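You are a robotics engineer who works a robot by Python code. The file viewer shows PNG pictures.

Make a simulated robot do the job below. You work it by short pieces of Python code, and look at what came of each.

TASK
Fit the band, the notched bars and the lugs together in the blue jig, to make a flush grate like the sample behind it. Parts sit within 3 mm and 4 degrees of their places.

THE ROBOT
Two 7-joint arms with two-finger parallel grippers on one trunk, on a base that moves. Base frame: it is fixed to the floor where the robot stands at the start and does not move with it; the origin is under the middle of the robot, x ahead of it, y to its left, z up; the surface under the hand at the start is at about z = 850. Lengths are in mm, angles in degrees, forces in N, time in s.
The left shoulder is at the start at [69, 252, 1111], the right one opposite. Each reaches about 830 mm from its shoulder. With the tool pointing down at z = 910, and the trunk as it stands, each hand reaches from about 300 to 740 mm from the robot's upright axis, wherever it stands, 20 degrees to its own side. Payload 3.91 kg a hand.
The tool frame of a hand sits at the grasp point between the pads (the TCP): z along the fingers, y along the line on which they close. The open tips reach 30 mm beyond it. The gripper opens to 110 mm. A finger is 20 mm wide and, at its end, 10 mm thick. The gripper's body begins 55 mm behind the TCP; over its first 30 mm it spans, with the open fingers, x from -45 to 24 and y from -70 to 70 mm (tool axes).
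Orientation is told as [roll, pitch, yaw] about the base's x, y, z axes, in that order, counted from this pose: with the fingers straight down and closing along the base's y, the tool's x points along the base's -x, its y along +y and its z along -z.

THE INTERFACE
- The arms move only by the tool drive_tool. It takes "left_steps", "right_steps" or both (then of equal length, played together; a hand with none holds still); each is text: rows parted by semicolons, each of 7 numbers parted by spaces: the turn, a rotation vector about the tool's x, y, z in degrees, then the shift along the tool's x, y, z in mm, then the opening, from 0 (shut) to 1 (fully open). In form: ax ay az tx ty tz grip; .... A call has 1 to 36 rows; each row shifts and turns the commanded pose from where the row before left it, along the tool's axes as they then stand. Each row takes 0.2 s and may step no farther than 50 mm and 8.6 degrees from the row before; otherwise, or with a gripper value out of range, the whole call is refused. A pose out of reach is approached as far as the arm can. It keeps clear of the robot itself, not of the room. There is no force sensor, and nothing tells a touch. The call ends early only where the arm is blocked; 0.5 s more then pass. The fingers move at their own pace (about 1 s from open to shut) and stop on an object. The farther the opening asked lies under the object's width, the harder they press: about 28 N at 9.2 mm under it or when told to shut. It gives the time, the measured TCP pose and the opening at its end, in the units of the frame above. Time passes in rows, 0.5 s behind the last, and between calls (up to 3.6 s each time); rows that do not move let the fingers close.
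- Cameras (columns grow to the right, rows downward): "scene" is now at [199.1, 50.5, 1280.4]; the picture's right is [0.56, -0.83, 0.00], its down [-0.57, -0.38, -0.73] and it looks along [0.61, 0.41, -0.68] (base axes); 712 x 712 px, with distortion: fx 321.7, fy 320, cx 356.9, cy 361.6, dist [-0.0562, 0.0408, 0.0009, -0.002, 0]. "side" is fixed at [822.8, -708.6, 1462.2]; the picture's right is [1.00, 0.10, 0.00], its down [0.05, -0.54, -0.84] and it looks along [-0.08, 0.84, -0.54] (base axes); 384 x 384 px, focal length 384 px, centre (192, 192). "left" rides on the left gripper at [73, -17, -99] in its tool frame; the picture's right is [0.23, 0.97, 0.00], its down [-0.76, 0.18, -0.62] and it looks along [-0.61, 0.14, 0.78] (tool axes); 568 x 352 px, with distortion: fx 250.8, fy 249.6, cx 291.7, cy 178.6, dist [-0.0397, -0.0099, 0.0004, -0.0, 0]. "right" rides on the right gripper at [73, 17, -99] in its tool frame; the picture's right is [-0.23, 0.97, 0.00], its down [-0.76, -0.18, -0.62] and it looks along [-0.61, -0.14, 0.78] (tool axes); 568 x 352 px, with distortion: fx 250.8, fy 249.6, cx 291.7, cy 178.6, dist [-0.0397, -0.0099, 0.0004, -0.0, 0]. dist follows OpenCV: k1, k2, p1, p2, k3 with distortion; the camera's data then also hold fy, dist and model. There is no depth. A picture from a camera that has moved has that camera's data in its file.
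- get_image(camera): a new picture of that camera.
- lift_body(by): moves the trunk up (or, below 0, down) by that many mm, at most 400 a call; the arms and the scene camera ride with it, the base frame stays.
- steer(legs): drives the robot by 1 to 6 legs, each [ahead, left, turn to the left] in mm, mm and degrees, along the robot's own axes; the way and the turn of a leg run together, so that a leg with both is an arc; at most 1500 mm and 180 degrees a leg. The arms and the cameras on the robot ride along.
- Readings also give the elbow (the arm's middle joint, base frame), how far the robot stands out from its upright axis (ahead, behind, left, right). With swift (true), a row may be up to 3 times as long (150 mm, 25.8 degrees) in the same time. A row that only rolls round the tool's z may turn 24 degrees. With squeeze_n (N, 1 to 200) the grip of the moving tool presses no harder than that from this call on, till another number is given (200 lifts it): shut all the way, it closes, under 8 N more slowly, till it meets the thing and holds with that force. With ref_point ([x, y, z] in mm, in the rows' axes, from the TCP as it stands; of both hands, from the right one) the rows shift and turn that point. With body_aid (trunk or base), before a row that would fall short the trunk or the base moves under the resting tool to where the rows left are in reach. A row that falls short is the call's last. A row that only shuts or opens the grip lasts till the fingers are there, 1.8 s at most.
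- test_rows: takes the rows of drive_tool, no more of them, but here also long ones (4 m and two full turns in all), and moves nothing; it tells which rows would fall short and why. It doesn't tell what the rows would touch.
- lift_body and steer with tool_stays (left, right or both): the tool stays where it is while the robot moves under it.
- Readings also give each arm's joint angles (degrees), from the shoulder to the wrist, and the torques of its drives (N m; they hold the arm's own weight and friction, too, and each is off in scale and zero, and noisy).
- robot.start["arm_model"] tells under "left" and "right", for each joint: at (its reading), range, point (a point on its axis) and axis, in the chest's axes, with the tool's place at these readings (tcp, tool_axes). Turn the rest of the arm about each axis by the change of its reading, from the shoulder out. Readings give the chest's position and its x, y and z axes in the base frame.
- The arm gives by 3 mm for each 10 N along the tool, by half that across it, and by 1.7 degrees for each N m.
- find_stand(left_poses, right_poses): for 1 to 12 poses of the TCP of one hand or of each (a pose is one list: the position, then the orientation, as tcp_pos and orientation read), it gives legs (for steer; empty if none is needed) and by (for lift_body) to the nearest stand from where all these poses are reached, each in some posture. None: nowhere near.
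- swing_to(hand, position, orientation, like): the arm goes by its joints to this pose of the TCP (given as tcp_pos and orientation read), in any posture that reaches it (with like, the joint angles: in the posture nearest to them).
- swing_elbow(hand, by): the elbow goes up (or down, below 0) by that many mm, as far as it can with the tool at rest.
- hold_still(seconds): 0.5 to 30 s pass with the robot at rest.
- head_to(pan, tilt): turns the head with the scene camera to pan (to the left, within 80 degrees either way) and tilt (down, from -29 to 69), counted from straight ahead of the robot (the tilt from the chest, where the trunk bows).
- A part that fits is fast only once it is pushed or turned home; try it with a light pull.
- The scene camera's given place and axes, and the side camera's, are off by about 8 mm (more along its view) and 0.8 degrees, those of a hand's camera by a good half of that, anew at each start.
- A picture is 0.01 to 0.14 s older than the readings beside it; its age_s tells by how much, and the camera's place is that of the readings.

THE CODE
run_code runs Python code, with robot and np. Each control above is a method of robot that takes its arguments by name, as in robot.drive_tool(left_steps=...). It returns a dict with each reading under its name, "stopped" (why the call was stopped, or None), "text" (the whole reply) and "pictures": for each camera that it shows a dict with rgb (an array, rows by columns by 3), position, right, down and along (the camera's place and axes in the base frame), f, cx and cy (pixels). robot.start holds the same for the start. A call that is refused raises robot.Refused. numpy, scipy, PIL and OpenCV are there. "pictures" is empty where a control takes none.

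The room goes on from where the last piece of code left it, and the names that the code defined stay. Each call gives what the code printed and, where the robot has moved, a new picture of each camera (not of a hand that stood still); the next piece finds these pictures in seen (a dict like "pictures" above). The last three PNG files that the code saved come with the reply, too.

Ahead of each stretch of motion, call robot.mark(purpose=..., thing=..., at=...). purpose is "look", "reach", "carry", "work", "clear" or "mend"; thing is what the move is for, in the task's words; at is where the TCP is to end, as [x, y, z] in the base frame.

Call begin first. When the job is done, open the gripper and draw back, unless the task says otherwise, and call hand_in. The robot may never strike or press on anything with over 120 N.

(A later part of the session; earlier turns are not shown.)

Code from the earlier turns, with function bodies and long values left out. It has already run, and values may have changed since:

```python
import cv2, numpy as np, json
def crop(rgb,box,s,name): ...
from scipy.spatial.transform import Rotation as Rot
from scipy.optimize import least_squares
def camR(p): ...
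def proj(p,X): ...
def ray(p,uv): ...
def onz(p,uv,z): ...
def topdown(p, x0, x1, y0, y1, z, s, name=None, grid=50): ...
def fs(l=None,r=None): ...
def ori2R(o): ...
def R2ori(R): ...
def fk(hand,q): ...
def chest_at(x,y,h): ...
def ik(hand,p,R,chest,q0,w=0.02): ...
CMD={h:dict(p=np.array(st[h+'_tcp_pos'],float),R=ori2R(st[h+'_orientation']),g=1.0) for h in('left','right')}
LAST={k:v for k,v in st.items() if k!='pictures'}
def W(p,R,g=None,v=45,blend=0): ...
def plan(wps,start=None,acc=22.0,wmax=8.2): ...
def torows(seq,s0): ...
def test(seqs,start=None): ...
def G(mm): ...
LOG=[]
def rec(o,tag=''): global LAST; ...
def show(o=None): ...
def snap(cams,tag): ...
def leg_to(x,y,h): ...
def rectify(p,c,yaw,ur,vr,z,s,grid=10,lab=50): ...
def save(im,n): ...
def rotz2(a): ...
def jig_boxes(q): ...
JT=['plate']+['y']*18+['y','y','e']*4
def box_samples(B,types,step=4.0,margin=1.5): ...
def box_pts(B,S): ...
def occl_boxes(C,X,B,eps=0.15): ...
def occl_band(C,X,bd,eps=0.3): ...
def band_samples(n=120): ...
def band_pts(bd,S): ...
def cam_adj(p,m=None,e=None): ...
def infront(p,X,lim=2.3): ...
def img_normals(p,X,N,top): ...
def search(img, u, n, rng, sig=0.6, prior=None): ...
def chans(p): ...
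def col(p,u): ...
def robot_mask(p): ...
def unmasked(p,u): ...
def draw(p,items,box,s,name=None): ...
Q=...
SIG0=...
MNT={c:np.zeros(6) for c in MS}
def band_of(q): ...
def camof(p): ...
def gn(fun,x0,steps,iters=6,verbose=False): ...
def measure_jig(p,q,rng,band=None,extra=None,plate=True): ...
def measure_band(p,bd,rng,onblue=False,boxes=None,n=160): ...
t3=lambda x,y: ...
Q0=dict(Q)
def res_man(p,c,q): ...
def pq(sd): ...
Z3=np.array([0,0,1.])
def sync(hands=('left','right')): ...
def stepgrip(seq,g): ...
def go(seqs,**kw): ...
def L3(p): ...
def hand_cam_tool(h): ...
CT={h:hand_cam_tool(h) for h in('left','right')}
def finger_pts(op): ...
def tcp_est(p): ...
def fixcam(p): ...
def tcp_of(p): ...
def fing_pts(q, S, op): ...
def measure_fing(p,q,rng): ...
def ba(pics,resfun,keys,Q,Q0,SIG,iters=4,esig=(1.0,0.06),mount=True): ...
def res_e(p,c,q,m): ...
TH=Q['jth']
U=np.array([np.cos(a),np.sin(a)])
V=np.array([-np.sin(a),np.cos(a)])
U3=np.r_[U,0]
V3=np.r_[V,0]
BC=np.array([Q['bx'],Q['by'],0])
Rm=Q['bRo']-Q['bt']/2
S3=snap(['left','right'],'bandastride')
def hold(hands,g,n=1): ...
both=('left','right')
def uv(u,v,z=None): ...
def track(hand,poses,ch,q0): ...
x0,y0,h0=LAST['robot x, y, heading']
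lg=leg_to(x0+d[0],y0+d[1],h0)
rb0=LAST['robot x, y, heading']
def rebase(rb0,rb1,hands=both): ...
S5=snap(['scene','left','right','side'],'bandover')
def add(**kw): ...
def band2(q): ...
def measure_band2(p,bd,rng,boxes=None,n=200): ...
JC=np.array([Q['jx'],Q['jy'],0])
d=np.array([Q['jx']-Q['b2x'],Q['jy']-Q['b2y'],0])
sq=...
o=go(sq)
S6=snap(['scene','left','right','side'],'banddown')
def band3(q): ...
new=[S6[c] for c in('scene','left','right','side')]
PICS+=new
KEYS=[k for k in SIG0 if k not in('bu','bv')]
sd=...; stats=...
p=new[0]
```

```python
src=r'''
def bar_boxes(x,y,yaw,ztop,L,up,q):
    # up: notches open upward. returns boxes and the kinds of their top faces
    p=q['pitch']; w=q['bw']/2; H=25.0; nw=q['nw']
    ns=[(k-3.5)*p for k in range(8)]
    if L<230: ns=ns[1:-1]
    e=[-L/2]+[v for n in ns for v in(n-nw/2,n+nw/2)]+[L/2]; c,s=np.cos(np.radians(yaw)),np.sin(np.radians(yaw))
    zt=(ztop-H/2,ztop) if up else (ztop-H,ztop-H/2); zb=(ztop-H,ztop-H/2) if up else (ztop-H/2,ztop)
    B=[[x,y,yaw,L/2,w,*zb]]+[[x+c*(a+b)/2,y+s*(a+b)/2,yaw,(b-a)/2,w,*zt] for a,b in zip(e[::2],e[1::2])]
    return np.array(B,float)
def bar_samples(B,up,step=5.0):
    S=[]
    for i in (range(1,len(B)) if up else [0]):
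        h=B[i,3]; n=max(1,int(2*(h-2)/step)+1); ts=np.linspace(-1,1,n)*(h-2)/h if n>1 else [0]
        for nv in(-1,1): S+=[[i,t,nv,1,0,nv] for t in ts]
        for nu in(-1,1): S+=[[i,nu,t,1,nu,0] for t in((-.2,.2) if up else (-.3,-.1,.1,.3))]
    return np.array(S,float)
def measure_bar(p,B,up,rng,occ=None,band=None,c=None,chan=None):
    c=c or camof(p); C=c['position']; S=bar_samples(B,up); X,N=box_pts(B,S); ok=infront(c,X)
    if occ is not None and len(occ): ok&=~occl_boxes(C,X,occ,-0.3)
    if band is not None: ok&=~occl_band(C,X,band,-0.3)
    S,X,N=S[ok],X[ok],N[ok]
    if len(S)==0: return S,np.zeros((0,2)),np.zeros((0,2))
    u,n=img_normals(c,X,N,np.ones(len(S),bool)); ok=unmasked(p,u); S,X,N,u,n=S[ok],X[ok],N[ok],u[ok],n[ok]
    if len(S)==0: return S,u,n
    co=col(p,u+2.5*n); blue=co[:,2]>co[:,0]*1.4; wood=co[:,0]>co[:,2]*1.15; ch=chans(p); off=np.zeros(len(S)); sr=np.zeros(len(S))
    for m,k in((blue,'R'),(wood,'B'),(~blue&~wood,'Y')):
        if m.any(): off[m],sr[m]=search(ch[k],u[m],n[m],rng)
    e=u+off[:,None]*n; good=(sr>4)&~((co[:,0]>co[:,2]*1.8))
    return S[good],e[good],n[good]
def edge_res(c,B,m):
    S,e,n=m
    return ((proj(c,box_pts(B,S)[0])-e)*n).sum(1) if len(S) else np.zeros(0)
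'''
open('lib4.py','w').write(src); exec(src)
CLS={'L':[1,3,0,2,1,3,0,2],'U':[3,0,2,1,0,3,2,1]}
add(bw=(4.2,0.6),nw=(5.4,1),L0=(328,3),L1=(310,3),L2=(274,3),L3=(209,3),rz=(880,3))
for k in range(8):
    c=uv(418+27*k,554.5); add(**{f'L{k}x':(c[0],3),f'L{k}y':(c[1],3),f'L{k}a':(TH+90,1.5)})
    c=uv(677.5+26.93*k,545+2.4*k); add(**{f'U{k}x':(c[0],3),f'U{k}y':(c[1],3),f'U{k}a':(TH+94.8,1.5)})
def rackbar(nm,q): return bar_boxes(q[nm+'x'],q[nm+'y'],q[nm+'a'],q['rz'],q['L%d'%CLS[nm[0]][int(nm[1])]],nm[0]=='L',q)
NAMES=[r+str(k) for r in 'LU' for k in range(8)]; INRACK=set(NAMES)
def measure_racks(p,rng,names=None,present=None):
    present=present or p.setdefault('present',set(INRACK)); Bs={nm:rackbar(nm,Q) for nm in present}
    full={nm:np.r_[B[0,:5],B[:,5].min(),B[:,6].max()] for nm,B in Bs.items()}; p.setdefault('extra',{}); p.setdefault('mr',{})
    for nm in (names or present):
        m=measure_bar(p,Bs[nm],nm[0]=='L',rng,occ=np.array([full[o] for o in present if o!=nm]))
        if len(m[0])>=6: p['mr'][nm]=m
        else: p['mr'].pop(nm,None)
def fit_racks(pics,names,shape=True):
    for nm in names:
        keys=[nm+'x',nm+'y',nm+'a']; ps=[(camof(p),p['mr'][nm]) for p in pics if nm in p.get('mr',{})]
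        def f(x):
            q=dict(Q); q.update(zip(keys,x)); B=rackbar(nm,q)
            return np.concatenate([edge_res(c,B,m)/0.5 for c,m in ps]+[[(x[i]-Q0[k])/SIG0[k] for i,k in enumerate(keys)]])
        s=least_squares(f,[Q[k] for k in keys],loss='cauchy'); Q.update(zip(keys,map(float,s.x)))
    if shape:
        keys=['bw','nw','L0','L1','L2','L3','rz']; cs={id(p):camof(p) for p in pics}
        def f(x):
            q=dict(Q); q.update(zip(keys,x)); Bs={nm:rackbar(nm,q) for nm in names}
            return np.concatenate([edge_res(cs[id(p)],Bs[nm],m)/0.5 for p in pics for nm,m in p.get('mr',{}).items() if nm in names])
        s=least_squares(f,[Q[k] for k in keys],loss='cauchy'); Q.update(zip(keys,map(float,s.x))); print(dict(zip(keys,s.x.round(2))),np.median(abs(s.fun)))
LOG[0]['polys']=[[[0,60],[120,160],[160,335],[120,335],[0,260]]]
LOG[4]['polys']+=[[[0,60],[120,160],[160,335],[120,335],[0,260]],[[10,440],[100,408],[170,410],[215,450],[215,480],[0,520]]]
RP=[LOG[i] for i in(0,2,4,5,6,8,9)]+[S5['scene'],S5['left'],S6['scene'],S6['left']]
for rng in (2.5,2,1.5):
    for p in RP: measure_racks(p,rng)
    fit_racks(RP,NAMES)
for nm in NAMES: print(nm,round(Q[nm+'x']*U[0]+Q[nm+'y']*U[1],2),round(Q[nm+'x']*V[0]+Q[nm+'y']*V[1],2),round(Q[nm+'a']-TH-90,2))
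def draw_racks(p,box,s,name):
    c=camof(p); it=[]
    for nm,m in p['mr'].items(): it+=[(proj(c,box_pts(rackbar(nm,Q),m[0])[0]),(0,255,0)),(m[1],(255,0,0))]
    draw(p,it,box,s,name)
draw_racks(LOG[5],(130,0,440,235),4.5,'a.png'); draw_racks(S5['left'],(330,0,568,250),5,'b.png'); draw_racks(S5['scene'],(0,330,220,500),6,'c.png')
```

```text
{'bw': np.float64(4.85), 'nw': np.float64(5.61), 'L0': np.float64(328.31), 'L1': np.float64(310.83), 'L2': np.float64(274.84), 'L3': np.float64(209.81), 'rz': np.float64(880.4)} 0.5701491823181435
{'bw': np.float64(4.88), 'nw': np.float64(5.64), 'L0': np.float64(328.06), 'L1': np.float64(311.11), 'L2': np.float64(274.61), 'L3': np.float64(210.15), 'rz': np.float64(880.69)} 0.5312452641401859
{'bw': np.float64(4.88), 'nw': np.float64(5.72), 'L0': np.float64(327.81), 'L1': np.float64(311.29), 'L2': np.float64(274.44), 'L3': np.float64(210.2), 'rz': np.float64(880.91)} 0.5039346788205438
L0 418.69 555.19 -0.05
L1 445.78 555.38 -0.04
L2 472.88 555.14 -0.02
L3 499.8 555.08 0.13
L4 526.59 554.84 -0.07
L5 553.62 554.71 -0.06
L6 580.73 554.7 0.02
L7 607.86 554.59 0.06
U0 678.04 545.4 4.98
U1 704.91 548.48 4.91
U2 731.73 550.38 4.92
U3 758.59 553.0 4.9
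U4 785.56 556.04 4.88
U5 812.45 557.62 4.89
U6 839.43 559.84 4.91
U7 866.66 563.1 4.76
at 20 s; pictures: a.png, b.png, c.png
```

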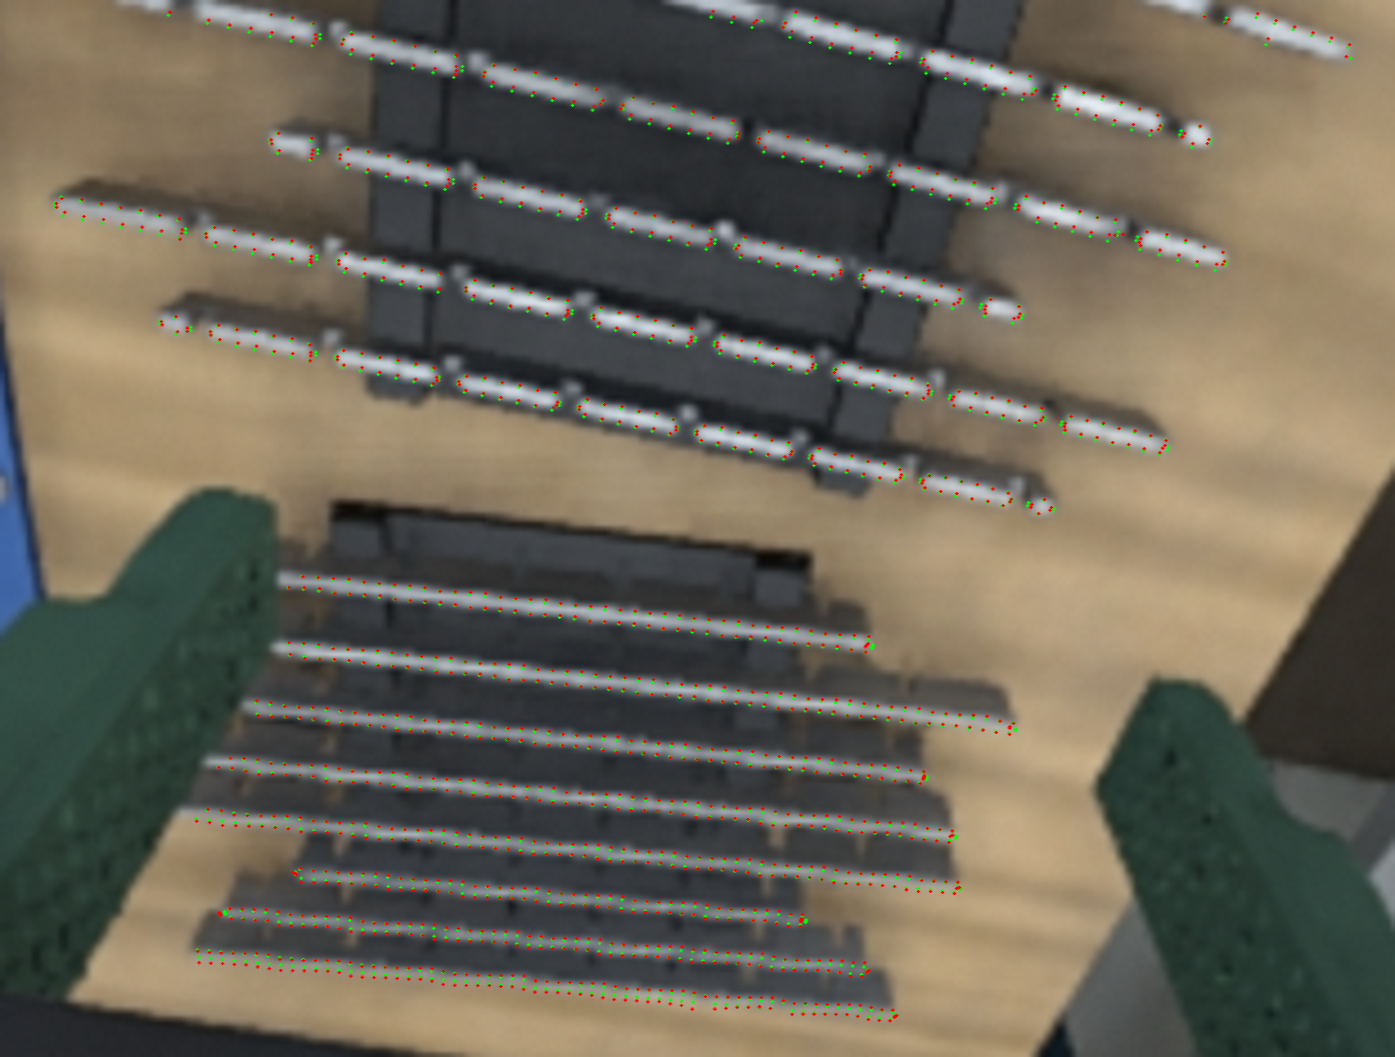

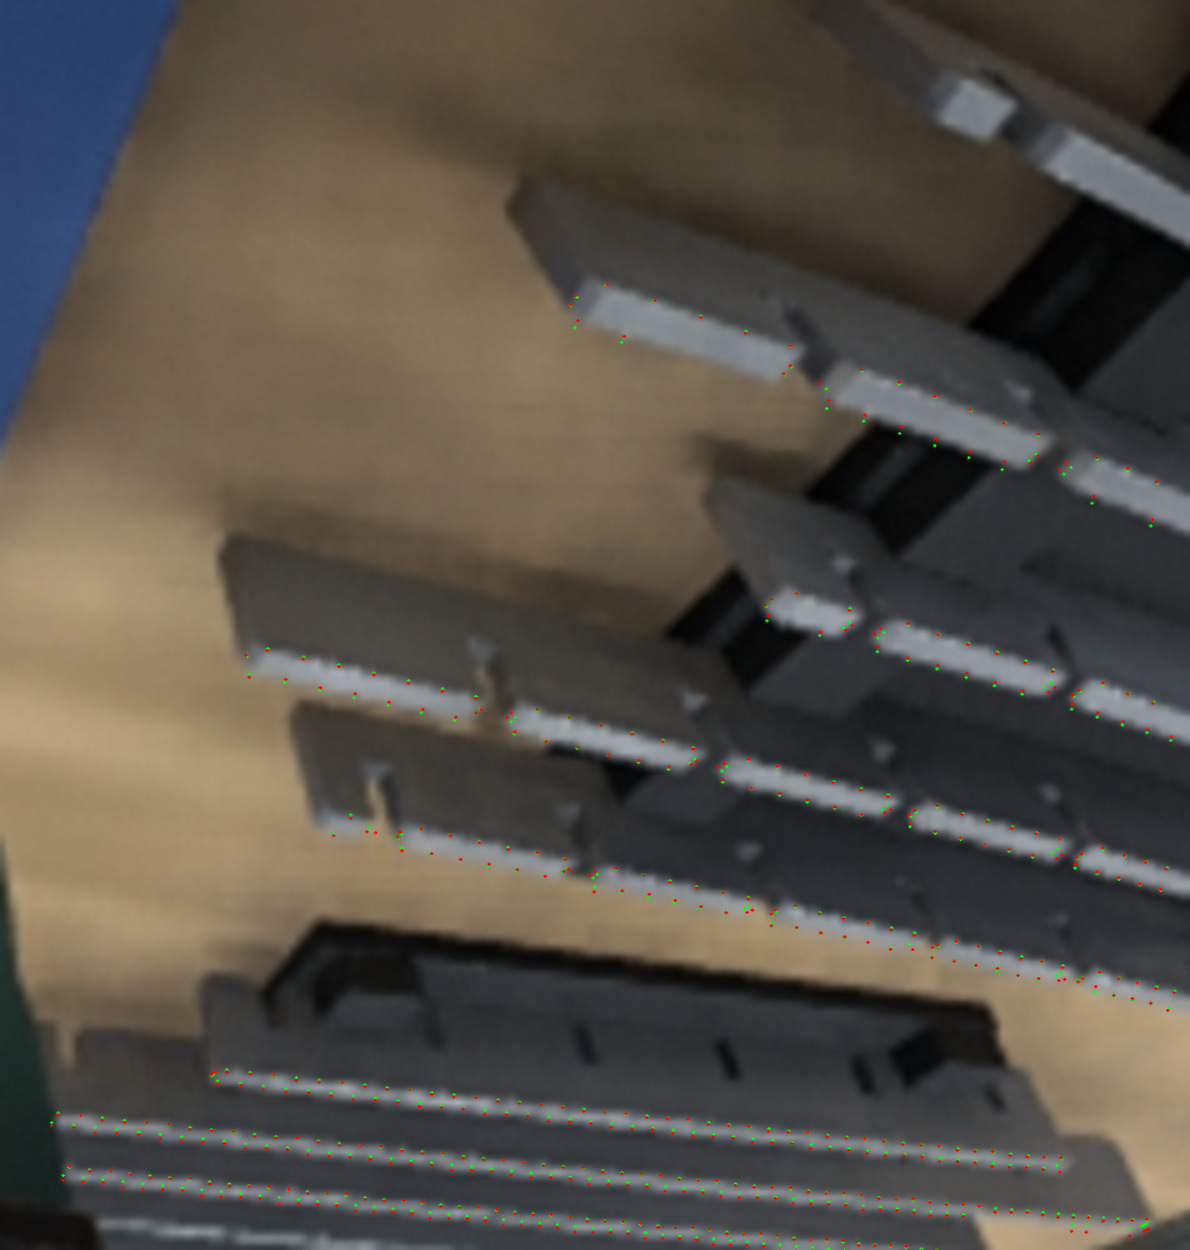

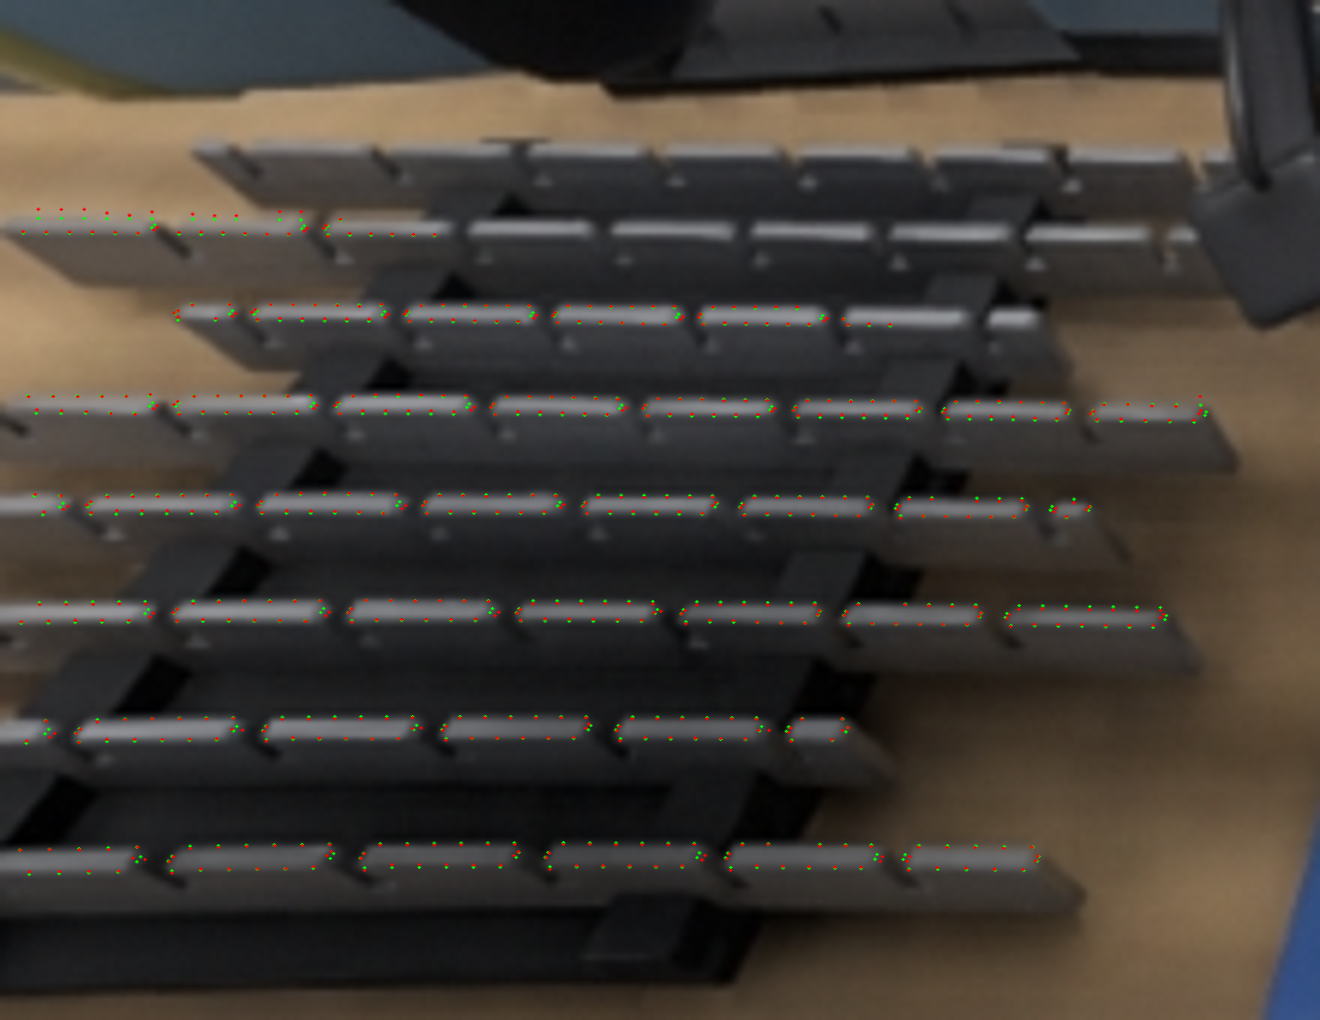

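```python
TH=Q['jth']; a=np.radians(TH); U=np.array([np.cos(a),np.sin(a)]); V=np.array([-np.sin(a),np.cos(a)]); U3=np.r_[U,0]; V3=np.r_[V,0]
JC=np.array([Q['jx'],Q['jy'],0])
def J(u,v,z): return JC+u*U3+v*V3+z*Z3
ZPICK=893.0; OPEN=G(17)
def pickpose(nm,side): return np.array([Q[nm+'x'],Q[nm+'y'],ZPICK]),ori2R([0,0,Q[nm+'a']-(180 if side<0 else 0)])
pp,Rp=pickpose('L7',1)
park=J(-10,-345,1010); Rpark=ori2R([0,-28,TH+80])
sq=plan({'left':[W(CMD['left']['p']+50*Z3,CMD['left']['R'],v=30,blend=20),W(pp+48*Z3,Rp,blend=15),W(pp,Rp,v=18)],
         'right':[W(CMD['right']['p']+50*Z3,CMD['right']['R']),W(park,Rpark),W(park,Rpark)]})
sq['left']=stepgrip(sq['left'],OPEN); sq['right']=[(p,R,OPEN if p[2]<935 else 1.0) for p,R,_ in sq['right']]
test(sq)
ch=(np.array(LAST['chest position']),np.array(LAST['chest axes']).T)
print(track('right',[(CMD['right']['p'],CMD['right']['R']),(park,Rpark)],ch,LAST['right_joint angles']))
print([ (p.round(0),R2ori(R).round(0)) for p,R,g in sq['left']])
# what the right camera would see from there
c=cam_adj(CT['right'],MNT['right']); cw=dict(c); cw['position']=park+Rpark@c['position']; cw['right'],cw['down'],cw['along']=camR(c)@Rpark.T
Xb,_=band_pts(band3(Q),band_samples()); X=box_pts(jig_boxes(Q),box_samples(jig_boxes(Q),JT))[0]
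draw(LOG[6],[(proj(cw,Xb),(0,255,0)),(proj(cw,X[infront(cw,X)]),(255,0,0))],(0,0,568,352),2,'a.png');
```

```text
test: 18 rows: every row is in reach
[(array([118.,  42., -94., 115.,  73., -81.,  74.]), np.float64(0.0), array([ 442., -227., 1104.])), (array([122.,  71., -82.,  99., 114., -83., -50.]), np.float64(0.0), array([ 329., -346., 1120.]))]
[(array([526., 408., 906.]), array([ -0., -15.,   8.])), (array([526., 409., 933.]), array([ -0., -15.,   8.])), (array([526., 421., 945.]), array([ -0., -15.,  11.])), (array([526., 435., 945.]), array([ -1., -13.,  19.])), (array([526., 454., 945.]), array([ -2., -12.,  27.])), (array([526., 473., 944.]), array([ -3., -11.,  34.])), (array([526., 492., 944.]), array([ -3., -10.,  42.])), (array([526., 510., 944.]), array([-3., -8., 49.])), (array([526., 529., 943.]), array([-3., -7., 57.])), (array([526., 548., 943.]), array([-3., -5., 64.])), (array([526., 567., 942.]), array([-3., -4., 72.])), (array([526., 585., 942.]), array([-2., -3., 79.])), (array([526., 604., 942.]), array([-1., -2., 87.])), (array([526., 621., 941.]), array([-1., -1., 94.])), (array([526., 629., 937.]), array([ 0.,  0., 98.])), (array([526., 632., 920.]), array([ 0.,  0., 98.])), (array([526., 632., 903.]), array([ 0.,  0., 98.])), (array([526., 632., 893.]), array([ 0.,  0., 98.]))]
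at 20 s; pictures: scene, side, a.png
```

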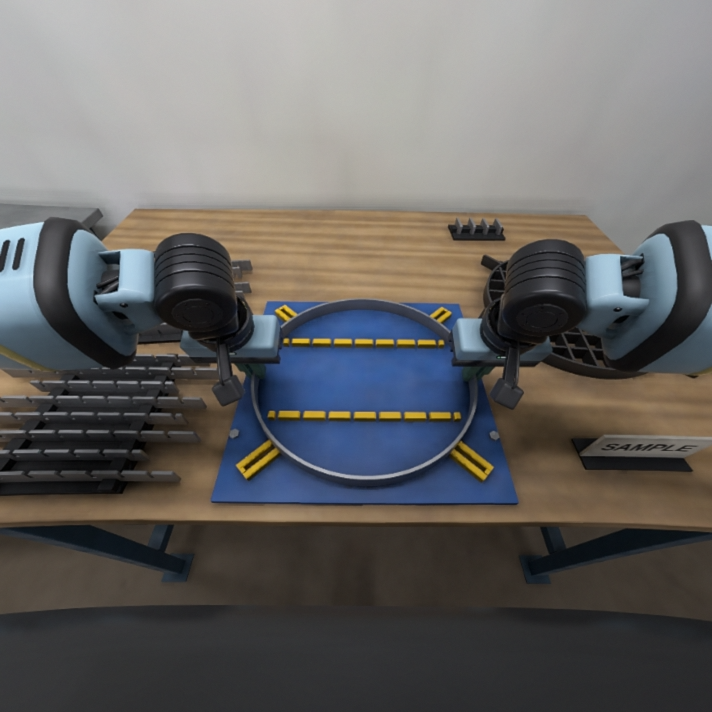

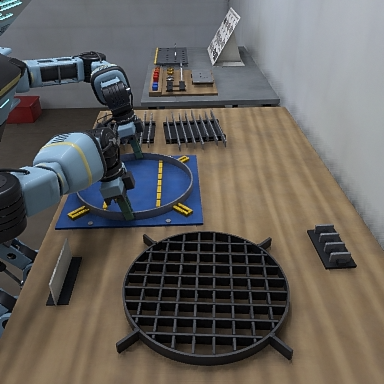

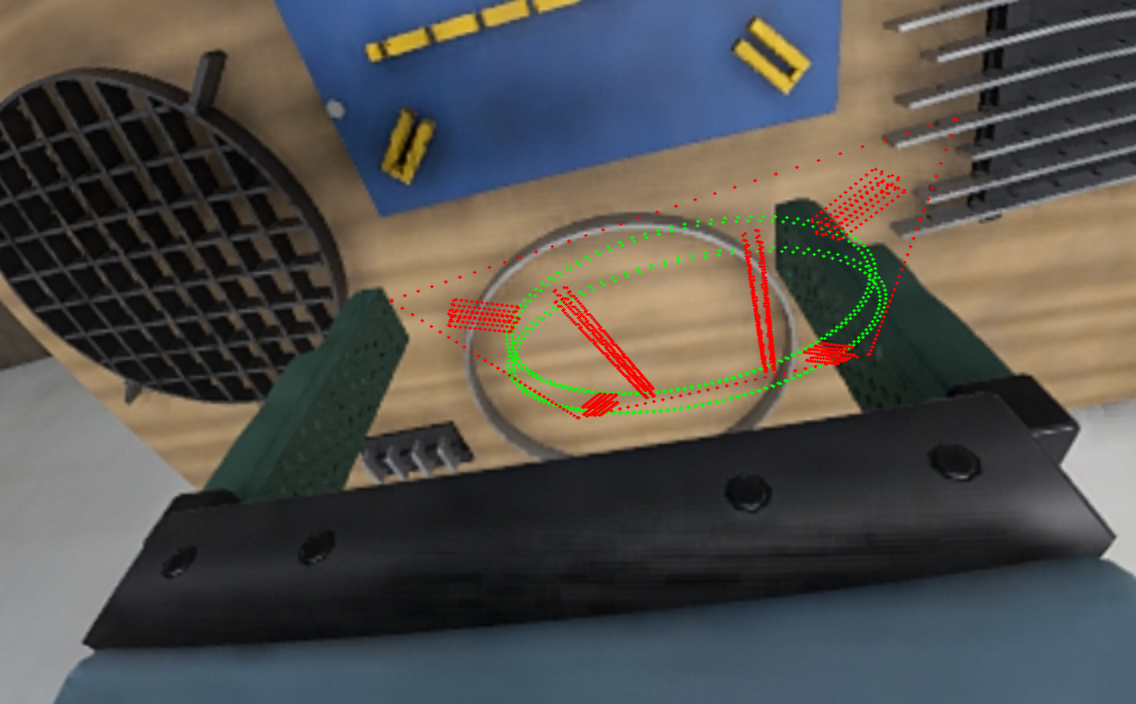

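```python
park=J(0,-325,1020); Rpark=ori2R([0,-30,TH+88])
robot.mark(purpose='clear',thing='band',at=L3(CMD['left']['p']+50*Z3))
o=go(hold(both,OPEN,1))
sq=plan({'left':[W(CMD['left']['p']+50*Z3,CMD['left']['R'],v=30,blend=20),W(pp+48*Z3,Rp,blend=15),W(pp,Rp,v=15)],
         'right':[W(CMD['right']['p']+50*Z3,CMD['right']['R']),W(park,Rpark),W(park,Rpark)]})
sq['left']=stepgrip(sq['left'],OPEN); sq['right']=[(p,R,OPEN if p[2]<945 else 1.0) for p,R,_ in sq['right']]
robot.mark(purpose='reach',thing='notched bar',at=L3(pp))
o=go(sq)
S7=snap(['scene','left','right','side'],'astrideL7')
p=S7['left']; fixcam(p); fixcam(S7['right']); c=camof(p)
it=[]
for nm in NAMES[:8]:
    B=rackbar(nm,Q); X=box_pts(B,bar_samples(B,True,2.5))[0]; it.append((proj(c,X[infront(c,X)]),(255,0,0)))
draw(p,it,(130,0,450,240),4.5,'a.png'); print(p['tcp'][0]-CMD['left']['p'])
```

```text
left 1 rows t= 20.1 cmd [525.8 408.4 895.8] read-cmd [ 1.2 -0.1  0.5] [0.   0.   0.04] open 17.4 q [114.3, 41.5, -89.8, 114.8, 71.2, -84.7, 74.6]
right 1 rows t= 20.1 cmd [571.8  77.  895.8] read-cmd [ 0.2  1.4 -2.2] [-0.21  0.07  0.19] open 17.5 q [118.0, 41.9, -94.7, 114.7, 72.7, -81.3, 74.0]
left 18 rows t= 24.1 cmd [526.4 632.4 893. ] read-cmd [ 1.7  0.4 -1.3] [-0.03  0.2  -0.2 ] open 17.4 q [112.5, 60.5, -86.4, 92.9, 86.9, -88.4, 122.4]
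right 18 rows t= 24.1 cmd [ 598.9  -78.6 1020. ] read-cmd [-0.7  1.5 -1.6] [ 0.21 -0.07  0.  ] open 110.1 q [119.4, 66.2, -78.8, 95.7, 116.8, -85.1, -57.0]
[ 1.02  0.19 -1.33]
at 24 s; pictures: scene, right, left, side, a.png
```

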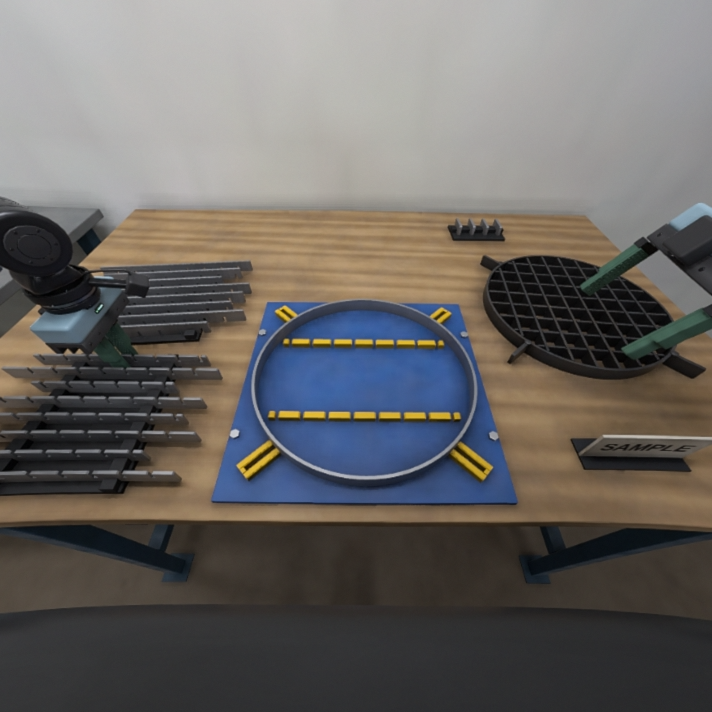

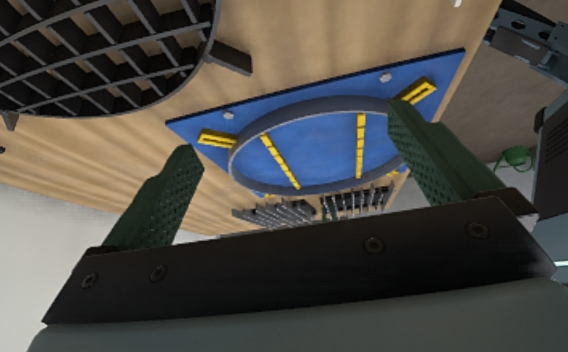

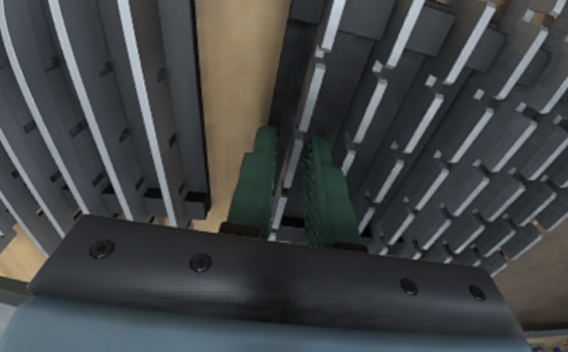

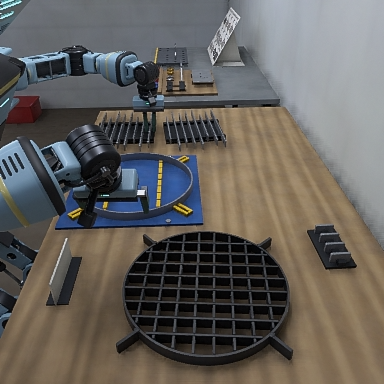

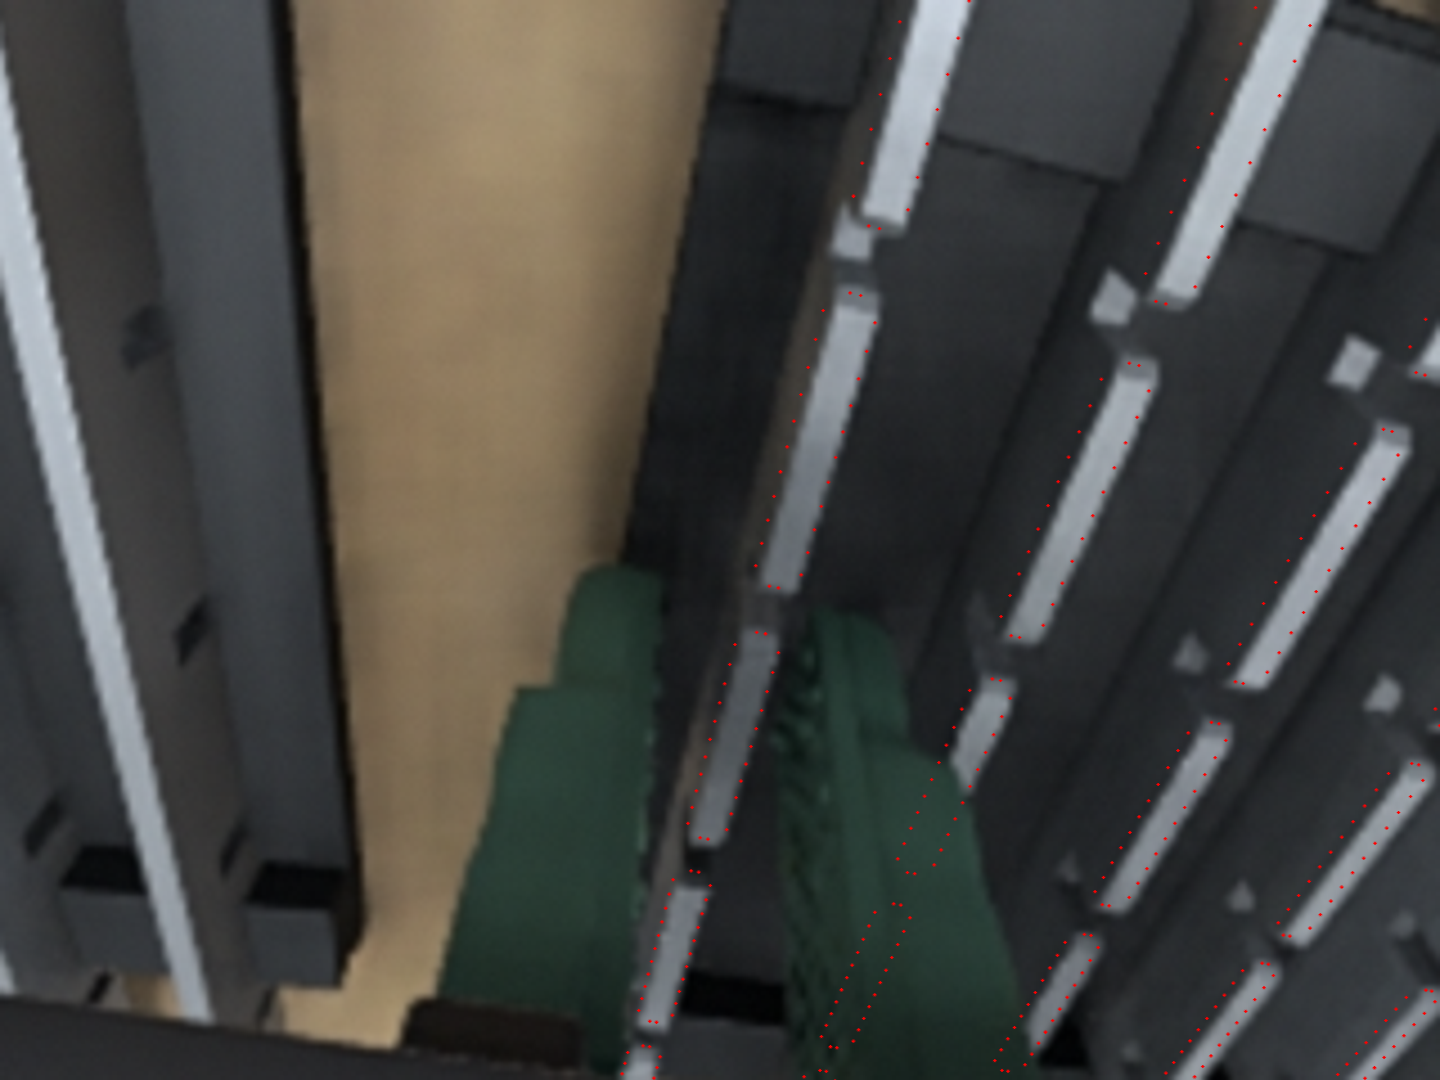

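```python
SLOT={'L7':-2.5,'L6':-0.5,'L5':-3.5,'L4':-1.5,'L3':2.5,'L2':0.5,'L1':3.5,'L0':1.5}
ZH=925.0; RL=ori2R([0,0,TH])
def carry(nm,target,Rt,dry=False):
    p0,Ra=CMD['left']['p'],CMD['left']['R']
    sq=plan({'left':[W(np.r_[p0[:2],946],Ra,v=25,blend=14),W(np.r_[target[:2],944],Rt,blend=14),W(target,Rt,v=14)]})
    sq['left']=stepgrip(sq['left'],0.0); return sq
tgt=J(0,SLOT['L7']*Q['pitch'],ZH)
sq=carry('L7',tgt,RL); test(sq)
o=go(hold(['left'],0.0,1))
robot.mark(purpose='carry',thing='notched bar',at=L3(J(0,SLOT['L7']*Q['pitch'],895)))
o=go(sq); INRACK.discard('L7')
S8=snap(['scene','left','right'],'hoverL7')
for p in S8.values(): fixcam(p)
crop(S8['left']['rgb'],(100,0,480,250),3.7,'a.png'); crop(S8['scene']['rgb'],(220,260,540,510),4,'b.png'); crop(S8['right']['rgb'],(170,60,450,240),5,'c.png')
```

```text
test: 17 rows: every row is in reach
left 1 rows t= 25.3 cmd [526.4 632.4 893. ] read-cmd [ 1.3  0.4 -1. ] [-0.04  0.3  -0.2 ] open 3.7 q [112.5, 60.4, -86.3, 92.8, 86.9, -88.5, 122.4]
left 17 rows t= 29.1 cmd [566.8 154.5 925. ] read-cmd [ 2.7  1.  -0.7] [ 0.01 -0.1  -0.05] open 3.7 q [117.3, -4.6, -86.8, 69.8, 87.1, -92.5, 74.5]
at 29 s; pictures: scene, left, side, a.png, b.png, c.png
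```

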